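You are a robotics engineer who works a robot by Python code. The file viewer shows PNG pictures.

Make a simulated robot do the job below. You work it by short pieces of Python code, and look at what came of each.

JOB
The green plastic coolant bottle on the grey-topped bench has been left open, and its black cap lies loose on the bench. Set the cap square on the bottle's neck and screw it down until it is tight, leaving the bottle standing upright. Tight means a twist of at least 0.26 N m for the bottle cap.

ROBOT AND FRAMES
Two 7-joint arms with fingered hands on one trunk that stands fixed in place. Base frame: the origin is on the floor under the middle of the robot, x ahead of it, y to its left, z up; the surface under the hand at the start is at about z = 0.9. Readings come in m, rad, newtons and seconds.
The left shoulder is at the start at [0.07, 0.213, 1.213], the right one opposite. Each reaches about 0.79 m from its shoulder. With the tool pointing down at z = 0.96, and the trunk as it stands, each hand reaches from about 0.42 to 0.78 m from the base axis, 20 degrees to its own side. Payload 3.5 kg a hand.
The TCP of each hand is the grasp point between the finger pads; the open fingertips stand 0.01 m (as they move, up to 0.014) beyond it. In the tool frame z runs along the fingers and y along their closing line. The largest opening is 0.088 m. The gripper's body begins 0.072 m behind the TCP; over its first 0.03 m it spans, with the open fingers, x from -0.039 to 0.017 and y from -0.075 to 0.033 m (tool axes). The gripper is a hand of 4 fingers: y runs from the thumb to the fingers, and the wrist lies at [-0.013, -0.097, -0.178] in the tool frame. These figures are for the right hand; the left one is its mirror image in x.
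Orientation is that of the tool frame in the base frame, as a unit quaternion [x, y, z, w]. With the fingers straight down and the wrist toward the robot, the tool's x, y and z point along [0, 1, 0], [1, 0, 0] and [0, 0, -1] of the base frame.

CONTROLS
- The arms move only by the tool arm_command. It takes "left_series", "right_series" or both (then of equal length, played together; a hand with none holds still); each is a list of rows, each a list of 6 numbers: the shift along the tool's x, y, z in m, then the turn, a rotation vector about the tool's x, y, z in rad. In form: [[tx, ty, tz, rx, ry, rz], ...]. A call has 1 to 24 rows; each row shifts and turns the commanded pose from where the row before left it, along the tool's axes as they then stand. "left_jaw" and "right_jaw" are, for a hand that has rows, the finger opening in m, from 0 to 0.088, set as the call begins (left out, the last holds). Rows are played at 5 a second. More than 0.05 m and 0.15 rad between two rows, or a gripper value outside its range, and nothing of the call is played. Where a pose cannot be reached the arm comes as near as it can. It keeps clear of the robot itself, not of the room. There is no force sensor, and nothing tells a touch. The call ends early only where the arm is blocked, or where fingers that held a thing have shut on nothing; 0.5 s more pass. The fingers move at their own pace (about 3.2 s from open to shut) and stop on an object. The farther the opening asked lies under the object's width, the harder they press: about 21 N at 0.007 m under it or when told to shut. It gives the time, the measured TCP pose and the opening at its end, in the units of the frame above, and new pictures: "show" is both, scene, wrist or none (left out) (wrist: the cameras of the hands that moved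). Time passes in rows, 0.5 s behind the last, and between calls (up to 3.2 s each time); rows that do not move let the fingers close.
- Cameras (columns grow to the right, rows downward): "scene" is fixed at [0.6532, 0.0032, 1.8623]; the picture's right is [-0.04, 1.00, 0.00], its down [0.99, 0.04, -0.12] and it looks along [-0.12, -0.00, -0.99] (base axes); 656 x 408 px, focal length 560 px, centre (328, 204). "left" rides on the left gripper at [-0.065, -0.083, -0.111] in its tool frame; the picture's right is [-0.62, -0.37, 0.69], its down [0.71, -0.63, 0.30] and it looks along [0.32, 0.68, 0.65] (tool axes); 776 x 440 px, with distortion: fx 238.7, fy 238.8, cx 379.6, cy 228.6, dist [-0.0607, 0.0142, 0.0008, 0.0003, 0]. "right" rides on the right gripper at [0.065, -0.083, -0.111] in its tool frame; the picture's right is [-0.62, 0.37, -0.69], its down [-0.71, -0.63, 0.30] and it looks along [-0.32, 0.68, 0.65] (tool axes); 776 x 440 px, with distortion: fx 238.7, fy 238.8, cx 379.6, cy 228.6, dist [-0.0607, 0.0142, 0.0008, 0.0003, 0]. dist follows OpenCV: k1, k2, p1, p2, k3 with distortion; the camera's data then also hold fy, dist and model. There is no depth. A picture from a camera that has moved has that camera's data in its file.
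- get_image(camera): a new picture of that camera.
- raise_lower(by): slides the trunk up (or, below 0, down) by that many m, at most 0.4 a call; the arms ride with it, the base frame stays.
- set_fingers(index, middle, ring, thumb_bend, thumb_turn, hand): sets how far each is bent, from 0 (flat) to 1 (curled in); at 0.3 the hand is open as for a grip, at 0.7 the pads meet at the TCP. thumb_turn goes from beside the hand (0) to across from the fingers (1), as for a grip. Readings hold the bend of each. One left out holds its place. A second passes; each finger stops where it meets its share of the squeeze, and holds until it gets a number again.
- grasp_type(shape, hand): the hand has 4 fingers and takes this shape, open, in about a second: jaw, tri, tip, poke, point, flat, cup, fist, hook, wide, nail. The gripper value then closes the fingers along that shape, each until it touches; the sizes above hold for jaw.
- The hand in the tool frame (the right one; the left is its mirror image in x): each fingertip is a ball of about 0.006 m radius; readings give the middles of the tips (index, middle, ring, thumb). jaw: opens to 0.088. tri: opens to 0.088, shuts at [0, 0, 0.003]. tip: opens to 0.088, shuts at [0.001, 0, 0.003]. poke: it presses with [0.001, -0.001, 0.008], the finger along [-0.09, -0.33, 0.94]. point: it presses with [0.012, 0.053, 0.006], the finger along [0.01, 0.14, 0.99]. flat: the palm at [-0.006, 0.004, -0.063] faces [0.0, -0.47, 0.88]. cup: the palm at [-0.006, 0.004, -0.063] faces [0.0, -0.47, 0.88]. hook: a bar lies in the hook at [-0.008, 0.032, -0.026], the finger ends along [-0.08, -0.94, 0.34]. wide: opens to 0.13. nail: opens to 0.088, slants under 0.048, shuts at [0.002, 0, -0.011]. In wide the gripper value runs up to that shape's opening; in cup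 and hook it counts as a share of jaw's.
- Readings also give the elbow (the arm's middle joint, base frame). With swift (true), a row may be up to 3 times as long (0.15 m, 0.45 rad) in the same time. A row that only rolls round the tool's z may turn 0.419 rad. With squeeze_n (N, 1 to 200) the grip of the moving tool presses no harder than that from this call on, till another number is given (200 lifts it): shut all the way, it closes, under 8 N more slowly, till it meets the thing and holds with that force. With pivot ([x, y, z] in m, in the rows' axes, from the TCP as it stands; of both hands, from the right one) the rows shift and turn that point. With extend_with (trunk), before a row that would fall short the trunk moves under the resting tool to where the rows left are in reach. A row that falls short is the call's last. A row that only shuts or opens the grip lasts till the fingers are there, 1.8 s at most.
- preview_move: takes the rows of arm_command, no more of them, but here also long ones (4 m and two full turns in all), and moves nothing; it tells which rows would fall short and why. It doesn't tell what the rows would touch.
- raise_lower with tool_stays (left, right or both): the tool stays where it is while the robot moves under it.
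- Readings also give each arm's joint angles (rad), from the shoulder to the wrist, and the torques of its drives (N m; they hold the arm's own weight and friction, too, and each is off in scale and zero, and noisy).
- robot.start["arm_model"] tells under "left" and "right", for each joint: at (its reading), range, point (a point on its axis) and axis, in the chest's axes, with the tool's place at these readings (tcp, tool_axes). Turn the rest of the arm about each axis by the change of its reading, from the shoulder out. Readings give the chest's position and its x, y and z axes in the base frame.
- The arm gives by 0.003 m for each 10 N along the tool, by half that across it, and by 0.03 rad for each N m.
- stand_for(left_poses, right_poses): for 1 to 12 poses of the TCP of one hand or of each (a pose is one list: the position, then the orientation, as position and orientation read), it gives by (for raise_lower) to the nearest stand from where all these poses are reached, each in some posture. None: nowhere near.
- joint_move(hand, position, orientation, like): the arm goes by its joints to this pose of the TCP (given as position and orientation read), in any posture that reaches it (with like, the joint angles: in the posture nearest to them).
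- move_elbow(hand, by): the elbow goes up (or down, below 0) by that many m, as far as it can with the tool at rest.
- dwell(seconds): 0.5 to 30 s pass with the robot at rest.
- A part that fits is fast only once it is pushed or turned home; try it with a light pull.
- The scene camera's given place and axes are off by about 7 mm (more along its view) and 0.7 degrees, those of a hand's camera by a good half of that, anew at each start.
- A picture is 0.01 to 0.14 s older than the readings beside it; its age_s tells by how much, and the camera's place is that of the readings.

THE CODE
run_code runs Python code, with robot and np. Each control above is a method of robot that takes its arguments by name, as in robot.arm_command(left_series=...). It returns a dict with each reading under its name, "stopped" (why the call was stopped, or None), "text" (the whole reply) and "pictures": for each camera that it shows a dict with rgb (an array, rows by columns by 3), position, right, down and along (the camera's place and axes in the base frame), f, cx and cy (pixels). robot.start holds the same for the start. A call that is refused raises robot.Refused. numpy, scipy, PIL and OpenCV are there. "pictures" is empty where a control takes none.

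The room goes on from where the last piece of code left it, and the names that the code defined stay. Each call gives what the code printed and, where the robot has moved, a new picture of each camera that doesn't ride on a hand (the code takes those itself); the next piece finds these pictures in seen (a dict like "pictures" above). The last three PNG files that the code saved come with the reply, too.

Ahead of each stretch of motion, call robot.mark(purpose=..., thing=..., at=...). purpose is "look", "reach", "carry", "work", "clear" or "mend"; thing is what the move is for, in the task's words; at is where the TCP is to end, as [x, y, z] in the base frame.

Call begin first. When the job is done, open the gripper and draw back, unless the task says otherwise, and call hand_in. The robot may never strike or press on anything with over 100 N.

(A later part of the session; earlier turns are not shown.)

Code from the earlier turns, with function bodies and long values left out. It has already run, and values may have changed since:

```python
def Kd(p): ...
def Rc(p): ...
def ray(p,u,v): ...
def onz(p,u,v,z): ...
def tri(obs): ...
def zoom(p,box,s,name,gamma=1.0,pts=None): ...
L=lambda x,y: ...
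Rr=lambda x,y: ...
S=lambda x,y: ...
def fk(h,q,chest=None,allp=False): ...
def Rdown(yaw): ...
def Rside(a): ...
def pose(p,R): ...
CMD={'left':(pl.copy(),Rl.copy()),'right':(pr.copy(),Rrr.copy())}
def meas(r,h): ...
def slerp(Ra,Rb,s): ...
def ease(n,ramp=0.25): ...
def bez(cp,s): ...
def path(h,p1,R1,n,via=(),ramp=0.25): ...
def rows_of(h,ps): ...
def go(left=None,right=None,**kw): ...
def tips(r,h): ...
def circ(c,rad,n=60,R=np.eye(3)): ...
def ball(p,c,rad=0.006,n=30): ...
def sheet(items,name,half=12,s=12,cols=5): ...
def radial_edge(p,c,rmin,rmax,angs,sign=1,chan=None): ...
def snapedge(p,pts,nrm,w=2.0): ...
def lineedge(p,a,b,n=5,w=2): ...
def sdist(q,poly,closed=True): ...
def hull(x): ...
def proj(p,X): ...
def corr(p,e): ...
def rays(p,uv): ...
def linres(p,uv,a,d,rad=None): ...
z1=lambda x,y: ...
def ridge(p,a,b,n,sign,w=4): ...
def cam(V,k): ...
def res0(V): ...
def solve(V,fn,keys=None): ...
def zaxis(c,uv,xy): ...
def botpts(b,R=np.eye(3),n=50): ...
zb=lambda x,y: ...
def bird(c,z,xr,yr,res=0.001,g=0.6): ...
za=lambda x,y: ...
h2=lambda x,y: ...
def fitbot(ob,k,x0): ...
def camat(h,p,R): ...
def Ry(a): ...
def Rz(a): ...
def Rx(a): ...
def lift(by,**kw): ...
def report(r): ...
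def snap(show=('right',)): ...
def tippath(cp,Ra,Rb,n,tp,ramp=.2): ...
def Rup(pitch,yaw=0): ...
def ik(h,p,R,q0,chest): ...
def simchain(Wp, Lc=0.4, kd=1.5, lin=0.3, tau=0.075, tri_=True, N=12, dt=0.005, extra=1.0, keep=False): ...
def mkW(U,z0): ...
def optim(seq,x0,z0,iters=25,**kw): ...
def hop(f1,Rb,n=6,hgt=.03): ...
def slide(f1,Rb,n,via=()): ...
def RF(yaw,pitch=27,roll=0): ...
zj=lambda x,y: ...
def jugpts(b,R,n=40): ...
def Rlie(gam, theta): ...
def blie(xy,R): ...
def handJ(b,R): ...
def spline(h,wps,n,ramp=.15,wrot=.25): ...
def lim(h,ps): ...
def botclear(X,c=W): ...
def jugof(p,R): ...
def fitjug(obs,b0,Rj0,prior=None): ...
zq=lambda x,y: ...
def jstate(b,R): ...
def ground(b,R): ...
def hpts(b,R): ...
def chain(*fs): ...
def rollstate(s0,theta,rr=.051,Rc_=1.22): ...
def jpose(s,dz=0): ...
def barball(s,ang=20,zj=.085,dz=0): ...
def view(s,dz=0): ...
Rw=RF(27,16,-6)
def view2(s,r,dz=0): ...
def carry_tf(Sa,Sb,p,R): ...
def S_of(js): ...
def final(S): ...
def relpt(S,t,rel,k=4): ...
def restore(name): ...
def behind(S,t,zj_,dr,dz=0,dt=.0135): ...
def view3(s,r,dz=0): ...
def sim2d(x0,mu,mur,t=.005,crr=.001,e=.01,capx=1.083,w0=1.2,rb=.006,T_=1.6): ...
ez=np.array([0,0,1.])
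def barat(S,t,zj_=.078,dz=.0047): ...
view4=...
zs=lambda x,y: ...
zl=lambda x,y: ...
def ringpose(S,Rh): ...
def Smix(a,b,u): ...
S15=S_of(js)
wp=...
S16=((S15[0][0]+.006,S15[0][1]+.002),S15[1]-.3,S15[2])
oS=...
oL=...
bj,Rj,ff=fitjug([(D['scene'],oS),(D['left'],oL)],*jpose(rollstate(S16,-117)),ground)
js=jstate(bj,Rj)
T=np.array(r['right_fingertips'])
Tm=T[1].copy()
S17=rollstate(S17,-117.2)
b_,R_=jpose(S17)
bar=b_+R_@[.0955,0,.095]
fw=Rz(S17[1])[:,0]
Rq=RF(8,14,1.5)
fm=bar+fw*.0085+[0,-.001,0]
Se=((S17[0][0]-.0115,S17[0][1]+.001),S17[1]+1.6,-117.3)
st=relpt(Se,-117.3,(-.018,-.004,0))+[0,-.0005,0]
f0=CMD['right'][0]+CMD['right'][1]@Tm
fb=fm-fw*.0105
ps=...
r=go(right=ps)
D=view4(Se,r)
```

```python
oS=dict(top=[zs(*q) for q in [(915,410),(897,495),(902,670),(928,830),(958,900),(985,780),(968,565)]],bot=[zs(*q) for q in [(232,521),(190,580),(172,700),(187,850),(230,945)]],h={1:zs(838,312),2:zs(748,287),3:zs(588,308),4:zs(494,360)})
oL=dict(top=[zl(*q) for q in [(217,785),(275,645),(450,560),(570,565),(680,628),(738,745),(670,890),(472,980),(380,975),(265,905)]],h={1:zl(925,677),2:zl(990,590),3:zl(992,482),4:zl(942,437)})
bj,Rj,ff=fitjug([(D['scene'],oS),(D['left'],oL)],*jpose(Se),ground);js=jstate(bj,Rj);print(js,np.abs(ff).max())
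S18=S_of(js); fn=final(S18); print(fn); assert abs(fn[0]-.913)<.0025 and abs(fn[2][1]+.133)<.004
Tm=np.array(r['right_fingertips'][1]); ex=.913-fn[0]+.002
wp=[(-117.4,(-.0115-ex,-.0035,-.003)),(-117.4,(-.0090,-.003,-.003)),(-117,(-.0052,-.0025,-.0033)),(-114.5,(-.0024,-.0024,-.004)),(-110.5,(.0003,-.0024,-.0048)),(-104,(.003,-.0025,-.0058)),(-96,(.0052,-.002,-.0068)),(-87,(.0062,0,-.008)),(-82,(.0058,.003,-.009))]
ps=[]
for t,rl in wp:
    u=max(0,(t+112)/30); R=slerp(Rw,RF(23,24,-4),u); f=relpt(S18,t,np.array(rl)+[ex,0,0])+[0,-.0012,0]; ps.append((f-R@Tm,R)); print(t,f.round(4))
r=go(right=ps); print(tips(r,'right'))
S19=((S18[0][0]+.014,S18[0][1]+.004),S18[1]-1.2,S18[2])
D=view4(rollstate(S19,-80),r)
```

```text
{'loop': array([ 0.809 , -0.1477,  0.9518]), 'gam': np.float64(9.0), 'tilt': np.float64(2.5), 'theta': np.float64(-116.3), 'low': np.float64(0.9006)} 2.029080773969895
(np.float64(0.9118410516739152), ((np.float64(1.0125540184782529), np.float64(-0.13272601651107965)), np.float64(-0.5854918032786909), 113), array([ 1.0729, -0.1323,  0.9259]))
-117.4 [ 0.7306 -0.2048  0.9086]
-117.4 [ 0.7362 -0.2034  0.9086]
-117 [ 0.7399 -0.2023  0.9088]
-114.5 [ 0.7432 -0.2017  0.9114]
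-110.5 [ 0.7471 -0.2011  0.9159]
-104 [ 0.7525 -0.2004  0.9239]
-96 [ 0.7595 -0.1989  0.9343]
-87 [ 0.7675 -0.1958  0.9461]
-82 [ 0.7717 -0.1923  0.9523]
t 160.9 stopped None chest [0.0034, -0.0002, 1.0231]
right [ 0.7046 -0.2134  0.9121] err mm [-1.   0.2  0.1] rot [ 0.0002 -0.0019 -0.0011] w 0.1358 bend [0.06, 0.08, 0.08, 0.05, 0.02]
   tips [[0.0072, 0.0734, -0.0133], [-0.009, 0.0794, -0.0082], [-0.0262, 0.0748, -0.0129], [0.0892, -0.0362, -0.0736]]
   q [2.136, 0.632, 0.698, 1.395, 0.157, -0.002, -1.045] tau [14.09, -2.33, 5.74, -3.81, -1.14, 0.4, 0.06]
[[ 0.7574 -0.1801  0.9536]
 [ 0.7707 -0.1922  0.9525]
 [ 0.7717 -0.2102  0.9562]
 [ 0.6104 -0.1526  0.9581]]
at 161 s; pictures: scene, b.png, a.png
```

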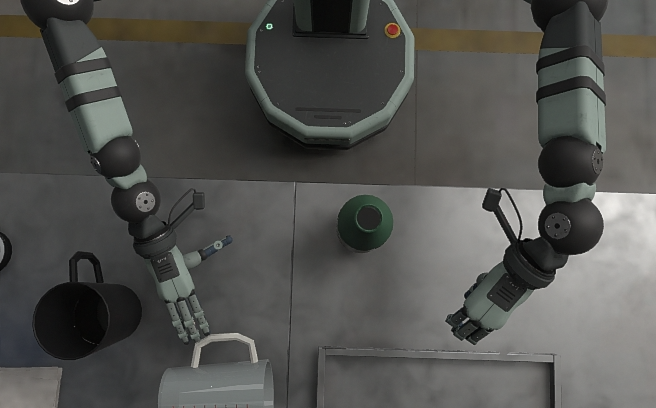

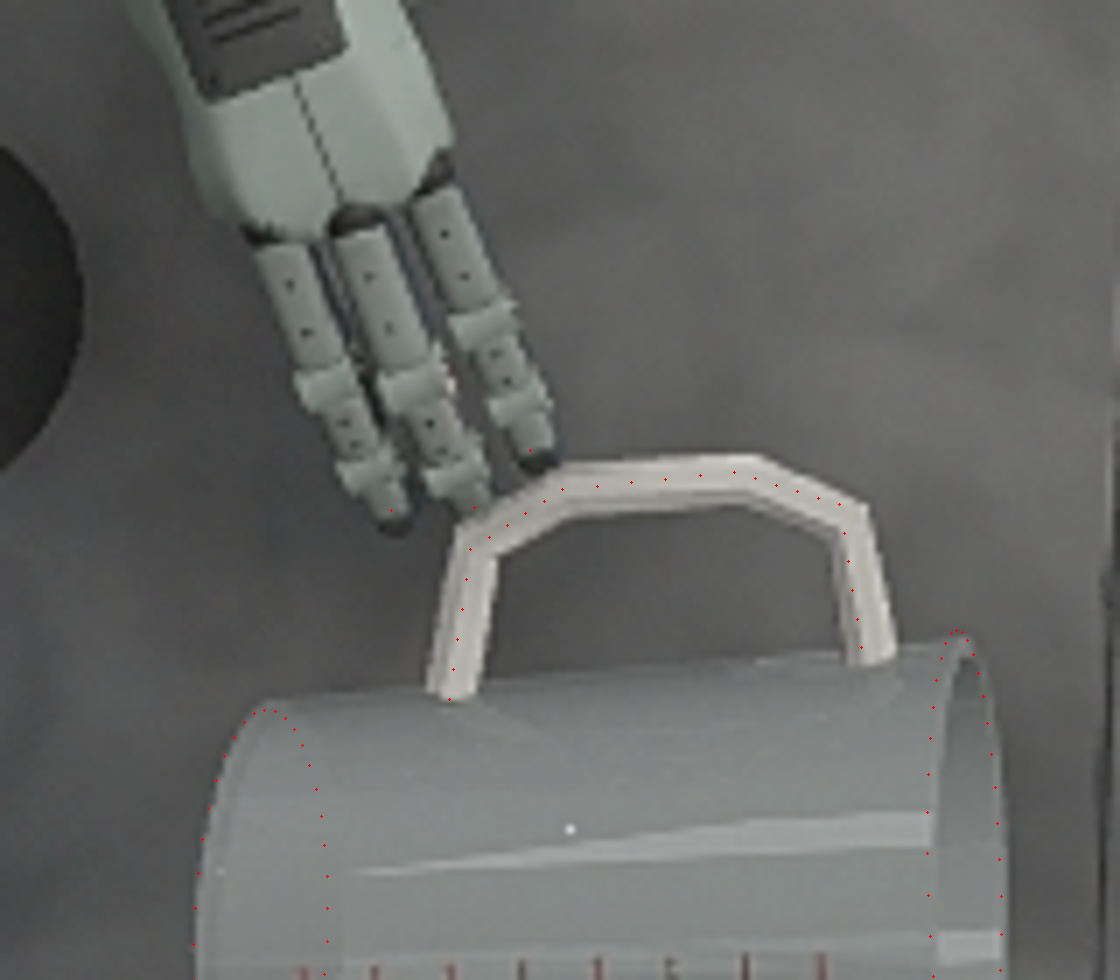

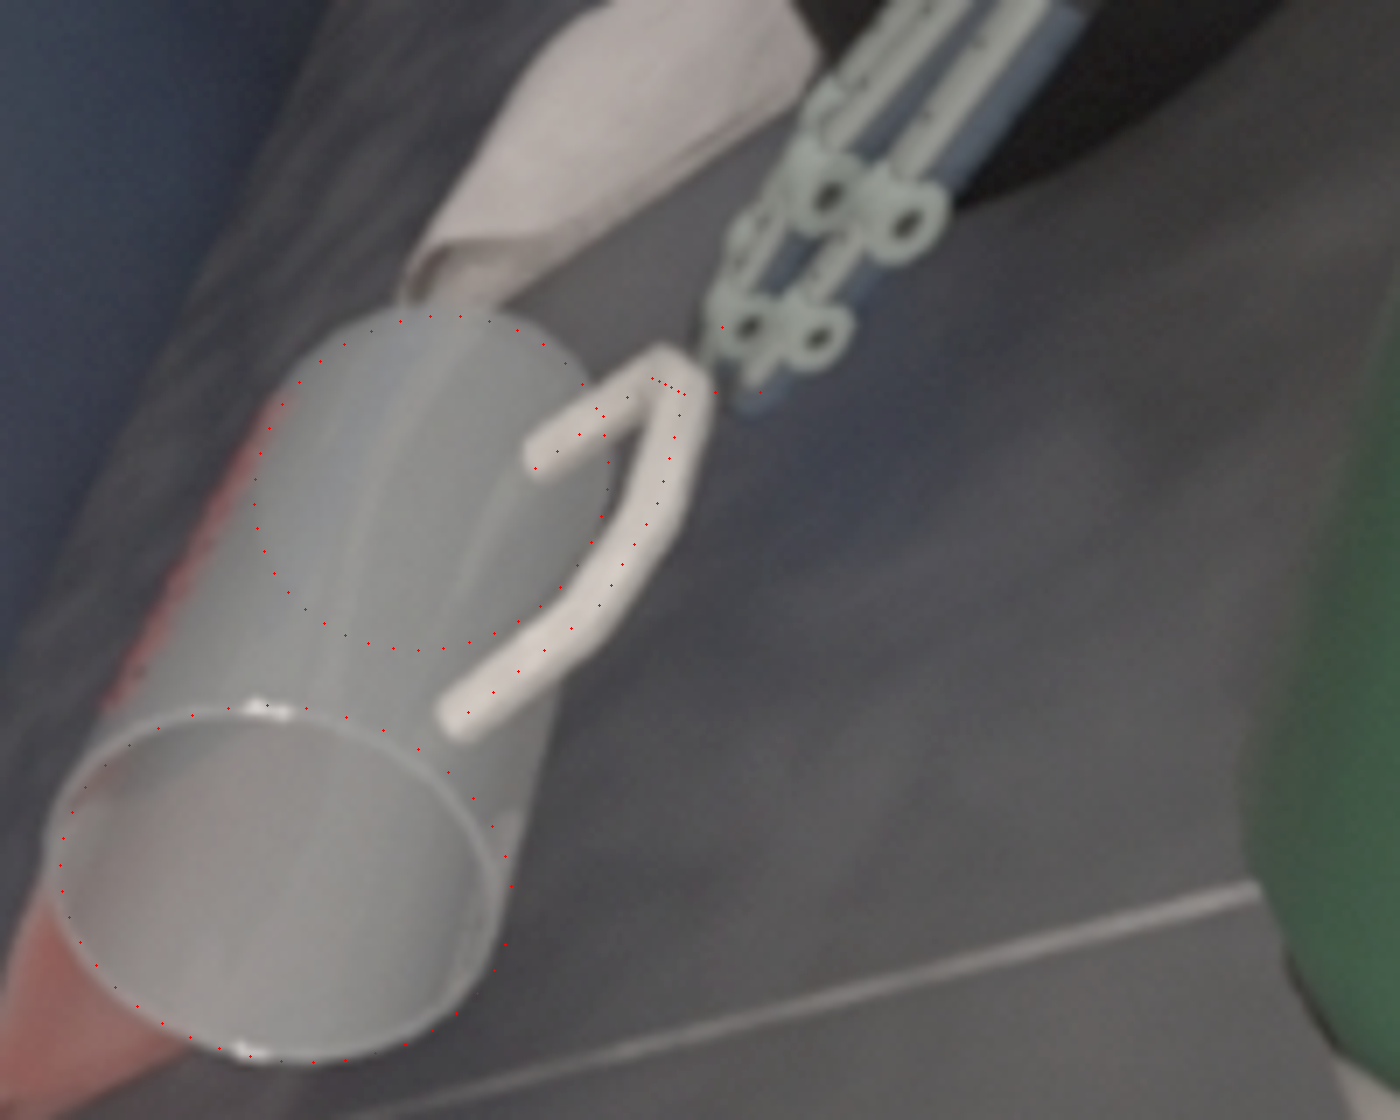

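```python
oS=dict(top=[zs(*q) for q in [(965,638),(942,720),(933,850),(940,970),(1009,900),(999,740)]],bot=[zs(*q) for q in [(275,702),(228,760),(203,860),(195,970)]],h={1:zs(845,520),2:zs(750,480),3:zs(570,488),4:zs(476,542)})
oL=dict(top=[zl(*q) for q in [(50,860),(100,755),(268,710),(385,745),(465,820),(497,915),(440,1020),(330,1058),(248,1051),(100,975)]],bot=[zl(*q) for q in [(330,338),(440,300),(545,328)]],h={4:zl(662,372),0:zl(464,713),5:zl(545,452)})
bj,Rj,ff=fitjug([(D['scene'],oS),(D['left'],oL)],*jpose(rollstate(S19,-80)),ground);js=jstate(bj,Rj);print(js,np.abs(ff).max())
S20=S_of(js); fn=final(S20); print(fn); tj=(tips(r,'right')[:3]-bj)@Rj; print(tj)
if .923<fn[0]<.932 and abs(fn[2][1]+.137)<.006:
    ps=[]
    for t,z_,dr,dz,u in [(-75,.058,.001,0,.08),(-69,.061,.0,0,.22),(-61,.061,-.0005,.001,.4),(-53,.060,-.001,.003,.58),(-45,.060,-.001,.004,.74),(-37,.060,-.001,.0045,.88),(-31,.061,-.0015,.0045,.97),(-28,.061,-.0015,.0045,1)]:
        R=slerp(RF(23,24,-4),RF(10,38,0),u); f=behind(S20,t,z_,dr,dz)+[0,-.001,0]; ps.append((f-R@Tm,R)); print(t,f.round(4))
    r=go(right=ps); print(tips(r,'right'))
    D=view3(rollstate(S20,-28),r,.0045)
```

```text
{'loop': array([ 0.8548, -0.1394,  0.9519]), 'gam': np.float64(4.3), 'tilt': np.float64(2.4), 'theta': np.float64(-78.7), 'low': np.float64(0.9009)} 1.6390826299763057
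(np.float64(0.9247770812404121), ((np.float64(1.0254333714576707), np.float64(-0.1385269411320542)), np.float64(-3.7136885245901636), 113), array([ 1.0857, -0.1414,  0.9259]))
[[ 0.0989 -0.0167  0.0628]
 [ 0.0867 -0.0147  0.0497]
 [ 0.0879 -0.0105  0.0318]]
-75 [ 0.7749 -0.1846  0.959 ]
-69 [ 0.7807 -0.1812  0.9683]
-61 [ 0.7914 -0.1805  0.9808]
-53 [ 0.8041 -0.1808  0.9932]
-45 [ 0.8173 -0.1801  1.0043]
-37 [ 0.8319 -0.1794  1.014 ]
-31 [ 0.8435 -0.1779  1.0202]
-28 [ 0.8496 -0.1776  1.023 ]
t 162.9 stopped None chest [0.0038, 0.0002, 1.0231]
right [ 0.7914 -0.1783  0.968 ] err mm [-0.   0.5  0.4] rot [-0.0036  0.0006  0.001 ] w 0.1358 bend [0.06, 0.08, 0.08, 0.05, 0.02]
   tips [[0.0072, 0.0734, -0.0133], [-0.009, 0.0794, -0.0082], [-0.0262, 0.0748, -0.0129], [0.0892, -0.0362, -0.0736]]
   q [1.995, 0.407, 0.803, 1.065, 0.134, 0.185, -0.853] tau [16.47, -0.16, 4.77, -3.78, -1.09, 0.53, -0.03]
[[ 0.8391 -0.1623  1.0236]
 [ 0.8496 -0.1769  1.0233]
 [ 0.8462 -0.195   1.0242]
 [ 0.7031 -0.1032  1.0035]]
at 163 s; pictures: scene, b.png, a.png
```

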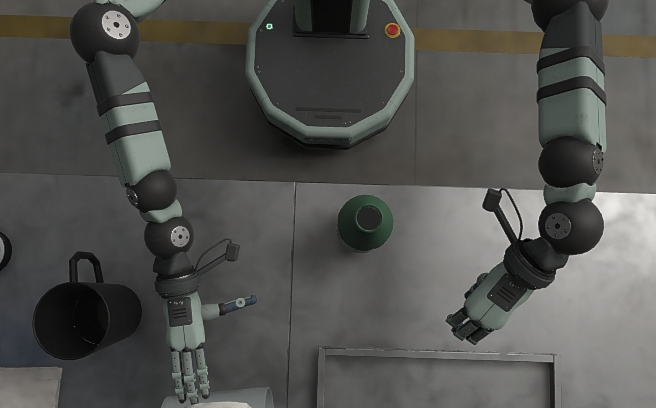

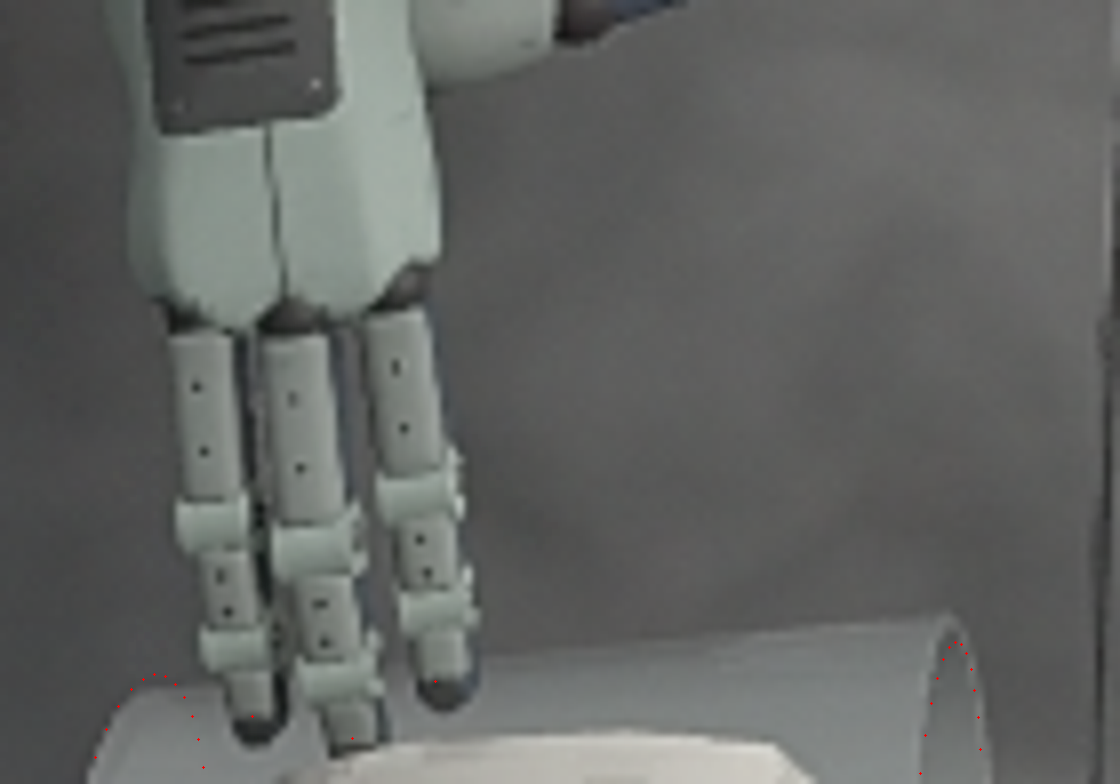

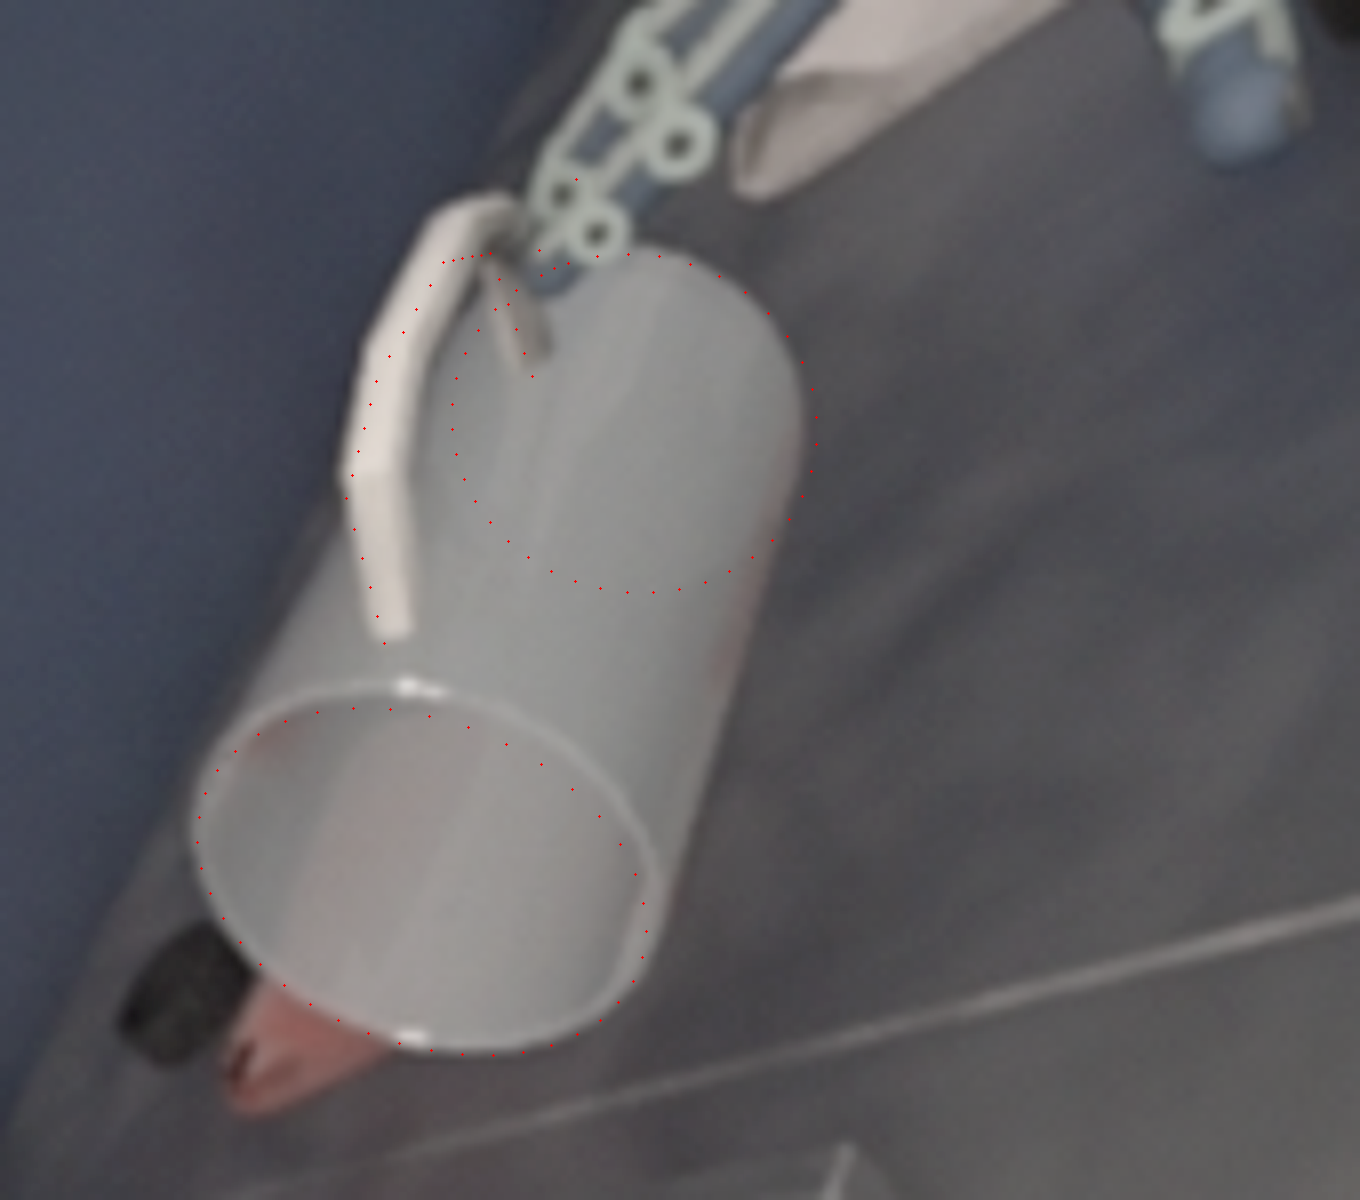

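```python
zs=lambda x,y:(150+x/8,310+y/8); zl=lambda x,y:(385+x/8,25+y/8)
oS=dict(top=[zs(*q) for q in [(950,617),(927,690),(918,770),(975,680),(990,770)]],bot=[zs(*q) for q in [(140,691),(110,722),(90,770)]],sil=[zs(*q) for q in [(190,687),(520,657),(700,640),(880,623)]])
oL=dict(top=[zl(*q) for q in [(197,825),(240,735),(330,692),(408,686),(520,722),(610,795),(660,900),(610,1005),(500,1047),(410,1036),(270,965)]],bot=[zl(*q) for q in [(660,246),(740,285),(795,360),(805,440)]],h={1:zl(375,472),0:zl(392,635),2:zl(397,355)})
bj,Rj,ff=fitjug([(D['scene'],oS),(D['left'],oL)],*jpose(rollstate(S20,-28),.004));js=jstate(bj,Rj);print(js,np.round(ff,1),ground(bj,Rj)*.5)
S21=S_of(js); fn=final(S21); print(fn); tj=(tips(r,'right')[:3]-bj)@Rj; print(tj); print(hpts(bj,Rj))
zoom(D['right'],(250,110,480,340),5,'b.png',.7,proj(D['right'],jugpts(bj,Rj)))
for yw,pt in ((3,42),(3,46),(6,44),(0,44)):
  for x in (.903,.906,.909):
    R=RF(yw,pt); f=np.array([x,-.172,1.038]); pv=robot.preview_move(right_series=rows_of('right',[(f-R@Tm,R)])); print(yw,pt,x,pv['text'][:90].replace('\n',' '))
```

```text
{'loop': array([ 0.8969, -0.1353,  0.9599]), 'gam': np.float64(4.6), 'tilt': np.float64(2.1), 'theta': np.float64(-30.8), 'low': np.float64(0.9087)} [-0.  -0.1 -0.1  0.   0.7 -0.4 -0.1 -0.1  0.7  0.4  0.2  0.  -0.1 -0.1
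  0.   0.4  0.  -0.3  0.4 -0.   0.  -0.5 -0.5  0.4  0.3  0.4  0.4 -0.3
  0.   0.4 -0.7  0.  -0.1] [8.9278 8.0707]
(np.float64(0.9242503017792923), ((np.float64(1.0248494039794638), np.float64(-0.13173868940204927)), np.float64(-1.4113114754098373), 113), array([ 1.0852, -0.1322,  0.9259]))
[[ 0.086  -0.0183  0.076 ]
 [ 0.0814 -0.0101  0.0606]
 [ 0.0853 -0.0135  0.0429]]
[[ 0.8658 -0.0944  1.0079]
 [ 0.8492 -0.0987  1.0361]
 [ 0.8465 -0.1223  1.043 ]
 [ 0.8501 -0.1611  1.0407]
 [ 0.858  -0.1821  1.0296]
 [ 0.8759 -0.1876  1.0002]]
3 42 0.903 every row is in reach right fingertips at the last pose, as now bent (base frame): [[0.894
3 42 0.906 every row is in reach right fingertips at the last pose, as now bent (base frame): [[0.897
3 42 0.909 every row is in reach right fingertips at the last pose, as now bent (base frame): [[0.9, 
3 46 0.903 every row is in reach right fingertips at the last pose, as now bent (base frame): [[0.894
3 46 0.906 every row is in reach right fingertips at the last pose, as now bent (base frame): [[0.897
3 46 0.909 every row is in reach right fingertips at the last pose, as now bent (base frame): [[0.9, 
6 44 0.903 every row is in reach right fingertips at the last pose, as now bent (base frame): [[0.893
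6 44 0.906 every row is in reach right fingertips at the last pose, as now bent (base frame): [[0.896
6 44 0.909 right hand would fall short: row 1 (row 1: the arm is stretched; short by 0.003 m and 0.0 
0 44 0.903 every row is in reach right fingertips at the last pose, as now bent (base frame): [[0.895
0 44 0.906 every row is in reach right fingertips at the last pose, as now bent (base frame): [[0.898
0 44 0.909 every row is in reach right fingertips at the last pose, as now bent (base frame): [[0.901
at 163 s; pictures: scene, b.png
```

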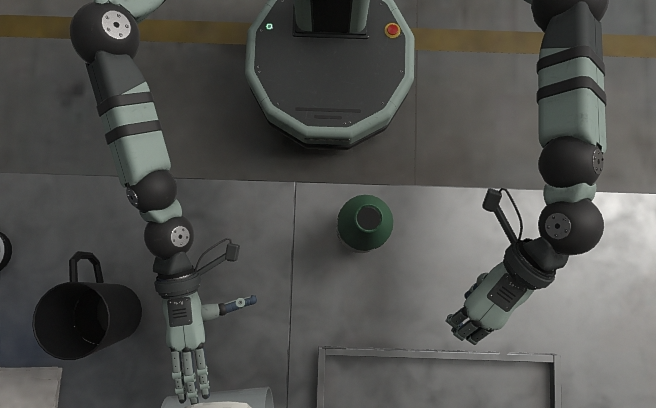

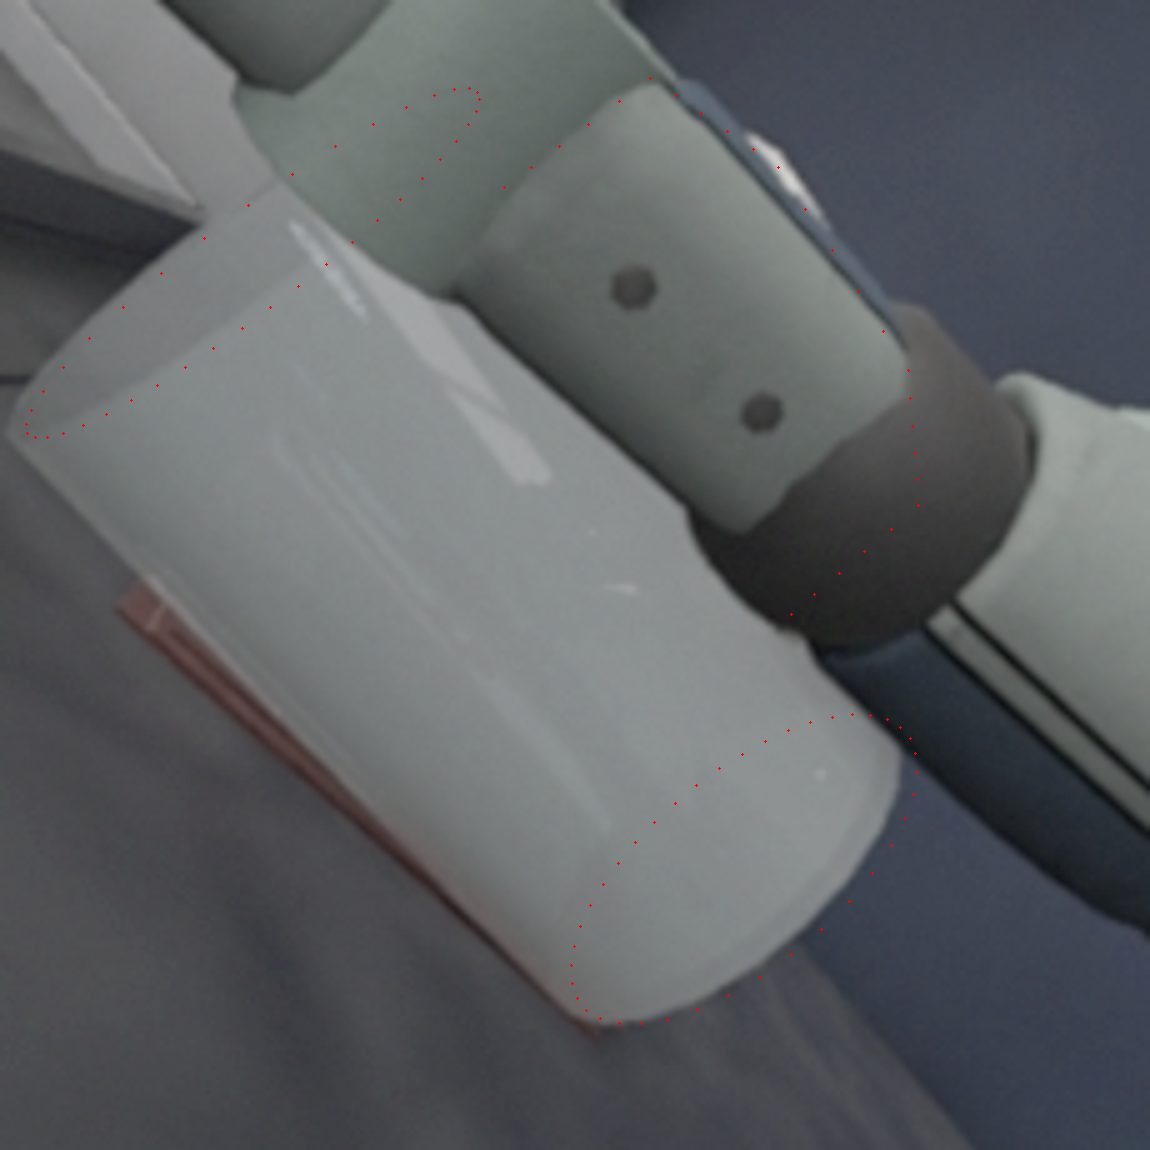

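```python
ps=[]
for t,z_,dr,u in [(-26.5,.061,-.002,.2),(-15.5,.062,-.002,.6),(-1,.063,-.002,1)]:
    R=slerp(RF(10,38,0),RF(3,43,0),u); f=behind(S21,t,z_,dr,.0078,.0125); f[0]=min(f[0],.9075); ps.append((f-R@Tm,R)); print(t,f.round(4))
pv=robot.preview_move(right_series=rows_of('right',ps)); print(lim('right',ps),pv['text'][:200])
if 'every row' in pv['text']:
    robot.mark(purpose='mend',thing='clear jug, to fetch the black cap',at=ps[-1][0].tolist())
    r=go(right=ps); print(tips(r,'right'))
    D=snap(()); zoom(D['left'],(345,45,515,195),8,'a.png',.6)
```

```text
-26.5 [ 0.855  -0.1765  1.0276]
-15.5 [ 0.8784 -0.1738  1.0362]
-1 [ 0.9075 -0.1708  1.043 ]
(np.float64(0.032), np.float64(0.06)) every row is in reach
right fingertips at the last pose, as now bent (base frame): [[0.899, -0.153, 1.043], [0.907, -0.17, 1.043], [0.901, -0.187, 1.044], [0.773, -0.077, 1.012]]
t 164.5 stopped None chest [0.0053, 0.001, 1.0234]
right [ 0.8552 -0.163   0.9854] err mm [0.6 1.5 2.6] rot [ 0.0007 -0.0071 -0.0035] w 0.1358 bend [0.06, 0.08, 0.08, 0.05, 0.02]
   tips [[0.0072, 0.0734, -0.0133], [-0.009, 0.0794, -0.0082], [-0.0262, 0.0748, -0.0129], [0.0892, -0.0362, -0.0736]]
   q [1.709, 0.005, 0.682, 0.206, 0.147, -0.063, -0.672] tau [17.41, 0.84, 1.2, -4.43, -0.85, 0.69, 0.09]
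[[ 0.899  -0.1537  1.0455]
 [ 0.9076 -0.1695  1.0459]
 [ 0.9019 -0.187   1.0462]
 [ 0.7741 -0.0777  1.014 ]]
at 164 s; pictures: scene, a.png
```

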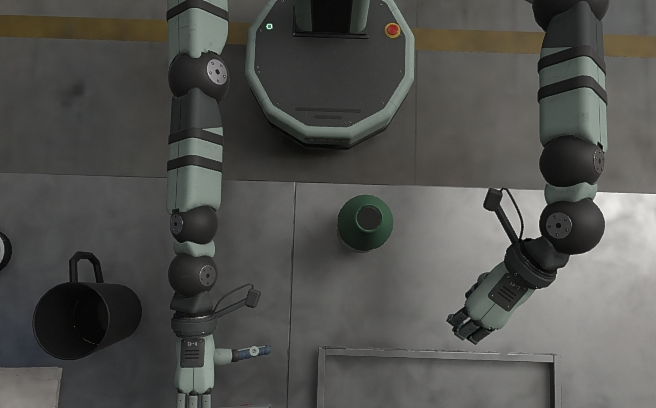

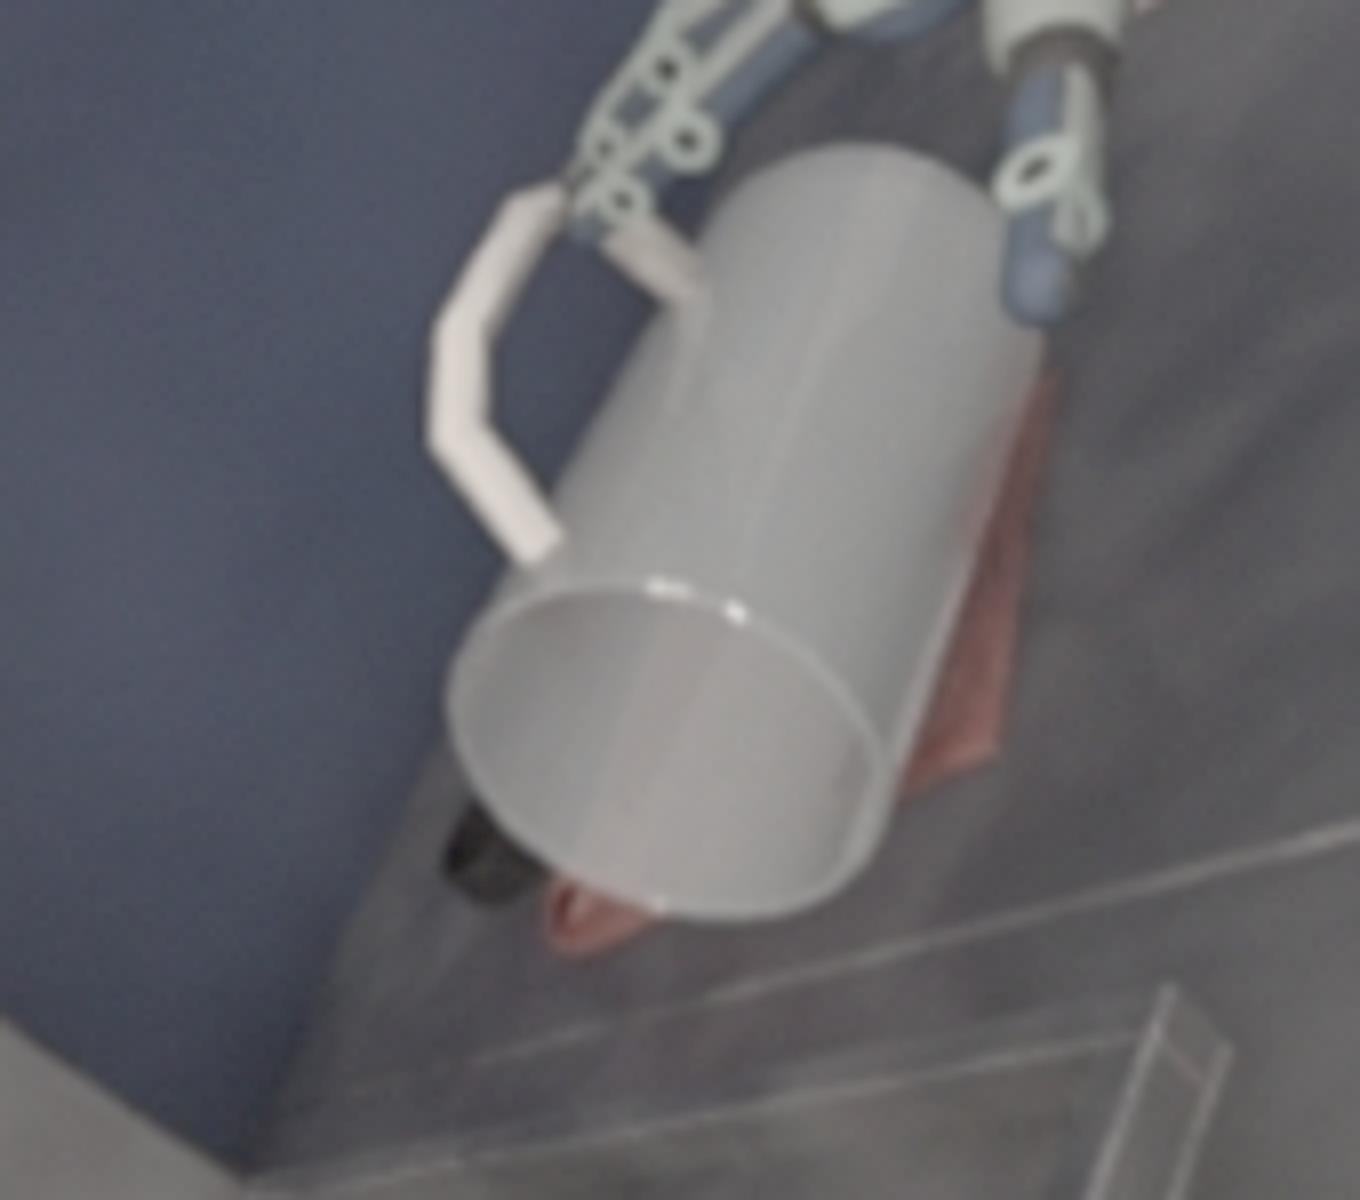

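```python
D=snap(()); zoom(D['left'],(345,45,515,195),8,'a.png',.6,proj(D['left'],jugpts(*jpose(rollstate(S21,0),.008)))); zoom(D['right'],(230,110,480,360),5,'b.png',.7,proj(D['right'],jugpts(*jpose(rollstate(S21,0),.008))))
```

```text
at 164 s; pictures: a.png, b.png
```

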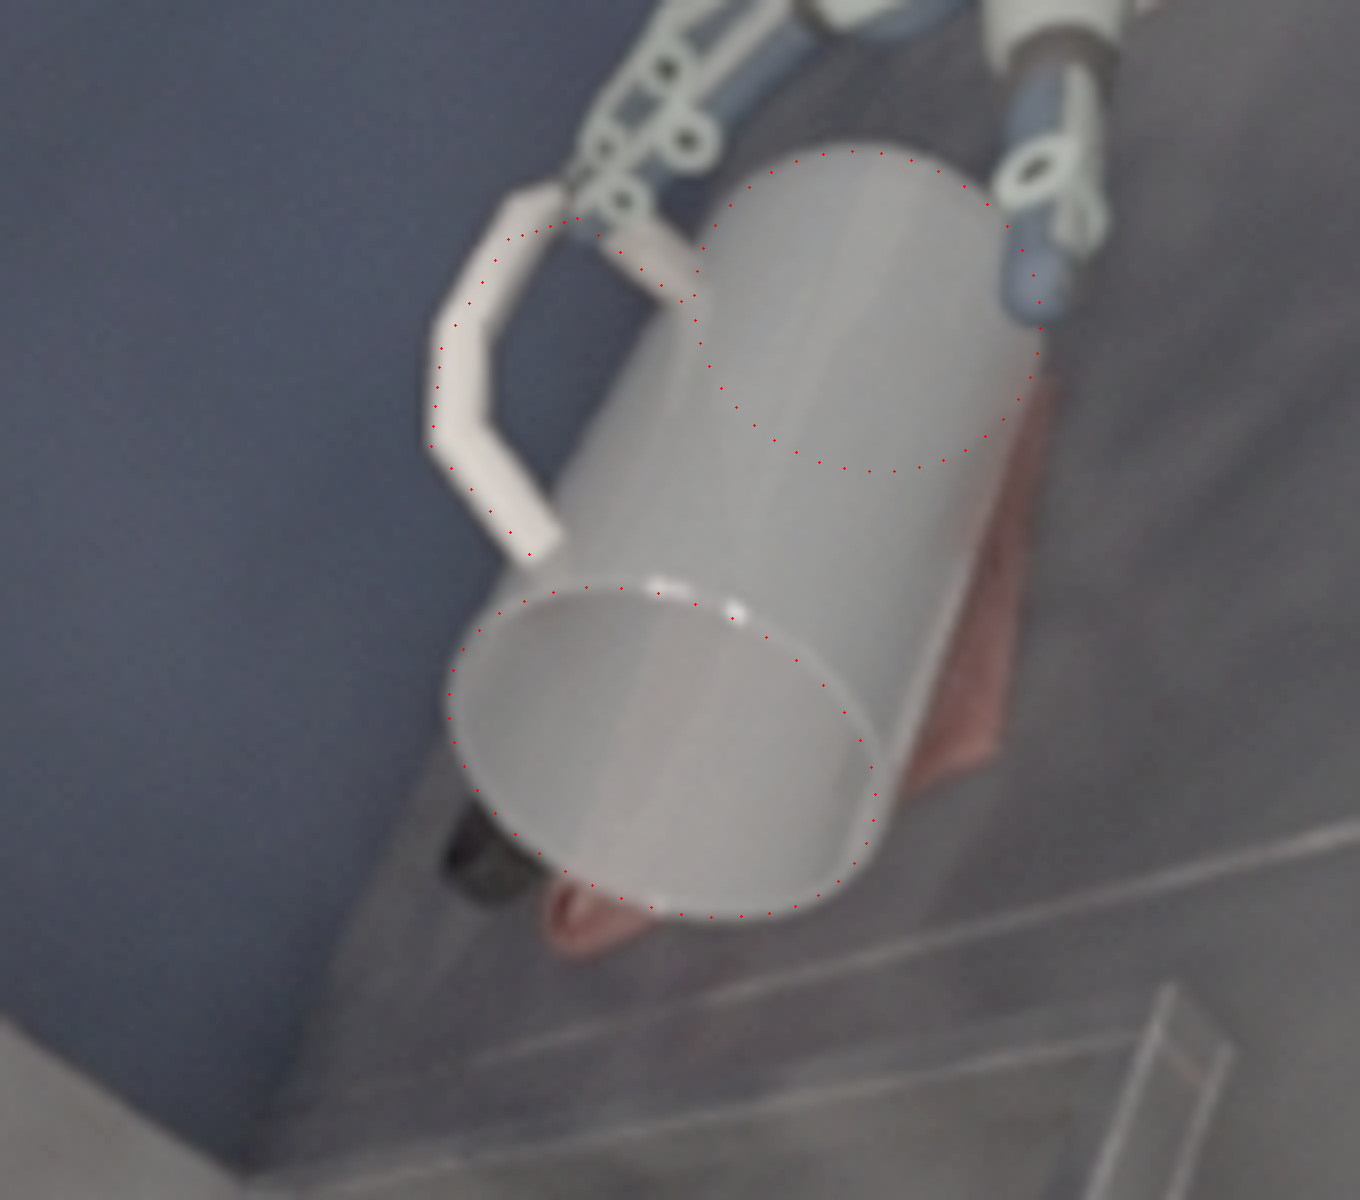

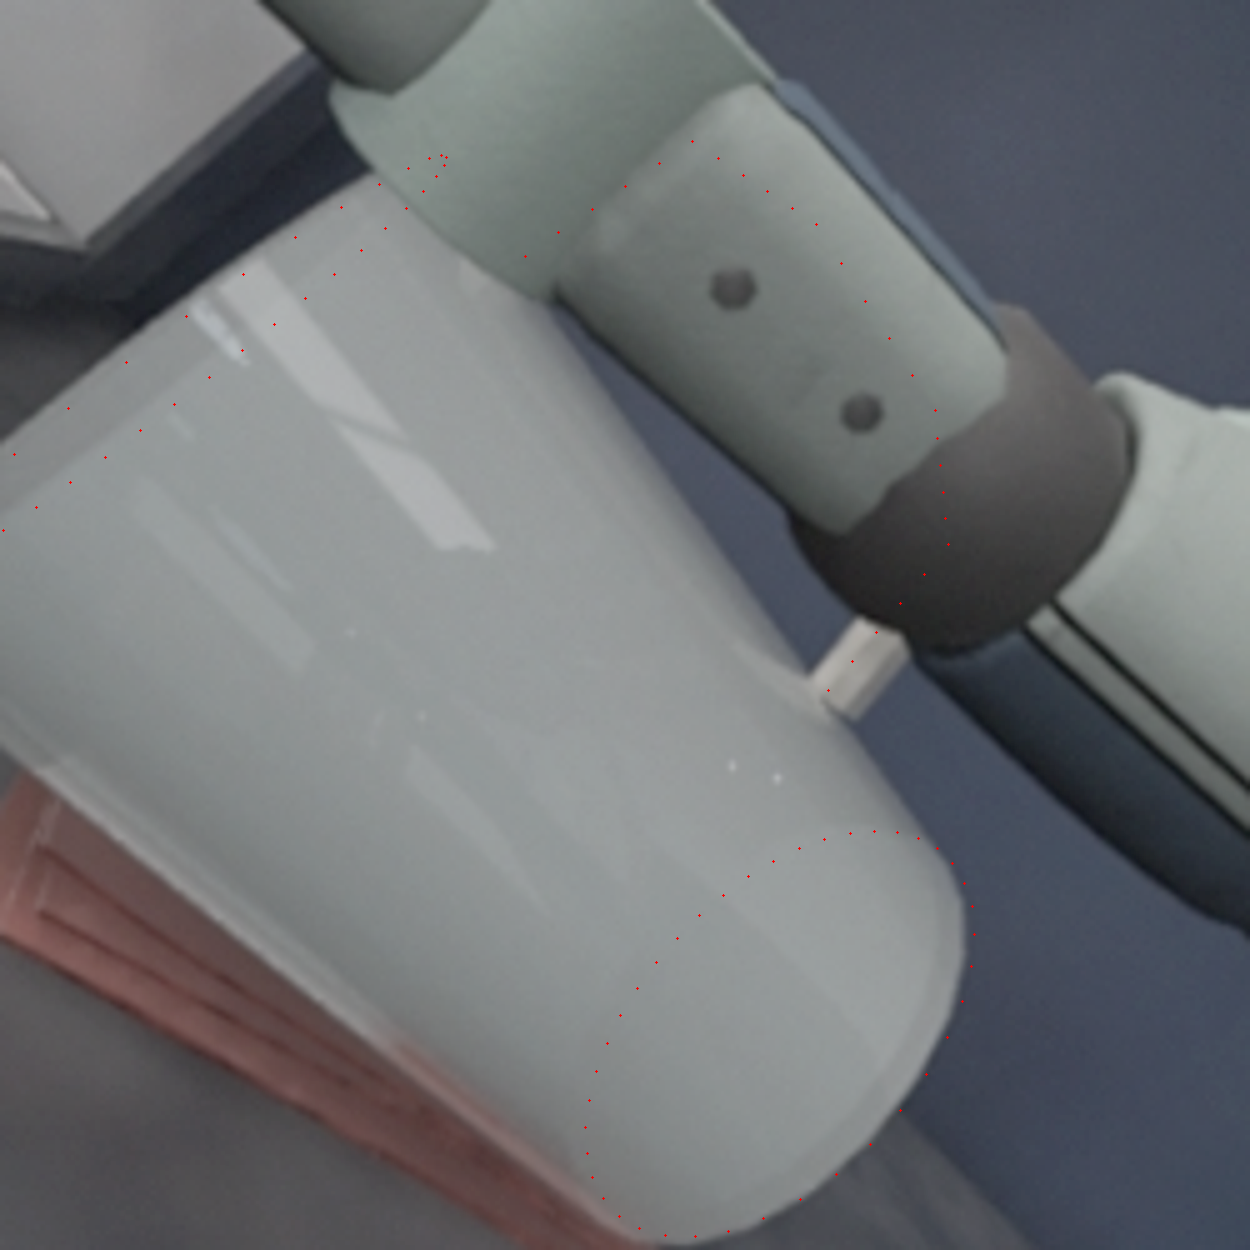

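```python
S22=rollstate(S21,-2); b_,R_=jpose(S22,.008); ax=b_+R_[:,2]*.062; print(ax); fw=Rz(S22[1])[:,0]
ps=[]
for be,rr,pt in [(66,.072,41),(42,.063,38),(16,.062,35),(-10,.062,32),(-28,.0615,29),(-33,.061,28)]:
    f=ax+rr*(-np.cos(np.radians(be))*fw+np.sin(np.radians(be))*ez); R=RF(4,pt); ps.append((f-R@Tm,R)); print(f.round(4),(f+R@([.065,-.083,-.111]-Tm)).round(3),(f+R@(T[3]-Tm)).round(3))
pv=robot.preview_move(right_series=rows_of('right',ps)); print(lim('right',ps),pv['text'][:60])
if 'every row' in pv['text']:
    r=go(right=ps); print(tips(r,'right'))
    D=snap(()); zoom(D['left'],(345,45,515,195),8,'a.png',.6,proj(D['left'],jugpts(b_,R_))); zoom(D['right'],(280,20,560,300),4,'b.png',.7,proj(D['right'],jugpts(b_,R_)))
```

```text
[ 0.9245 -0.1674  0.9581]
[ 0.8953 -0.1692  1.0239] [ 0.701 -0.109  0.995] [ 0.759 -0.08   0.997]
[ 0.8777 -0.1702  1.0002] [ 0.682 -0.11   0.981] [ 0.74  -0.081  0.981]
[ 0.865  -0.171   0.9752] [ 0.668 -0.111  0.966] [ 0.726 -0.082  0.962]
[ 0.8635 -0.171   0.9473] [ 0.667 -0.111  0.948] [ 0.724 -0.082  0.942]
[ 0.8703 -0.1706  0.9292] [ 0.674 -0.11   0.94 ] [ 0.731 -0.082  0.93 ]
[ 0.8734 -0.1705  0.9249] [ 0.677 -0.11   0.939] [ 0.734 -0.082  0.928]
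(np.float64(0.029), np.float64(0.052)) every row is in reach
right fingertips at the last pose, as 
t 166.1 stopped None chest [0.0056, 0.0008, 1.0234]
right [ 0.8075 -0.1629  0.8799] err mm [ 0.8  3.2 -0.4] rot [ 0.0072 -0.0086 -0.004 ] w 0.1358 bend [0.06, 0.08, 0.08, 0.05, 0.02]
   tips [[0.0072, 0.0734, -0.0133], [-0.009, 0.0794, -0.0082], [-0.0262, 0.0748, -0.0129], [0.0892, -0.0362, -0.0736]]
   q [1.824, 0.195, 0.735, 0.775, 0.267, 0.093, -0.684] tau [17.57, 0.67, 3.44, -4.12, -0.68, 0.62, 0.02]
[[ 0.8651 -0.1522  0.9267]
 [ 0.8738 -0.1678  0.925 ]
 [ 0.8687 -0.1854  0.9268]
 [ 0.7348 -0.0786  0.9279]]
at 166 s; pictures: scene, a.png, b.png
```

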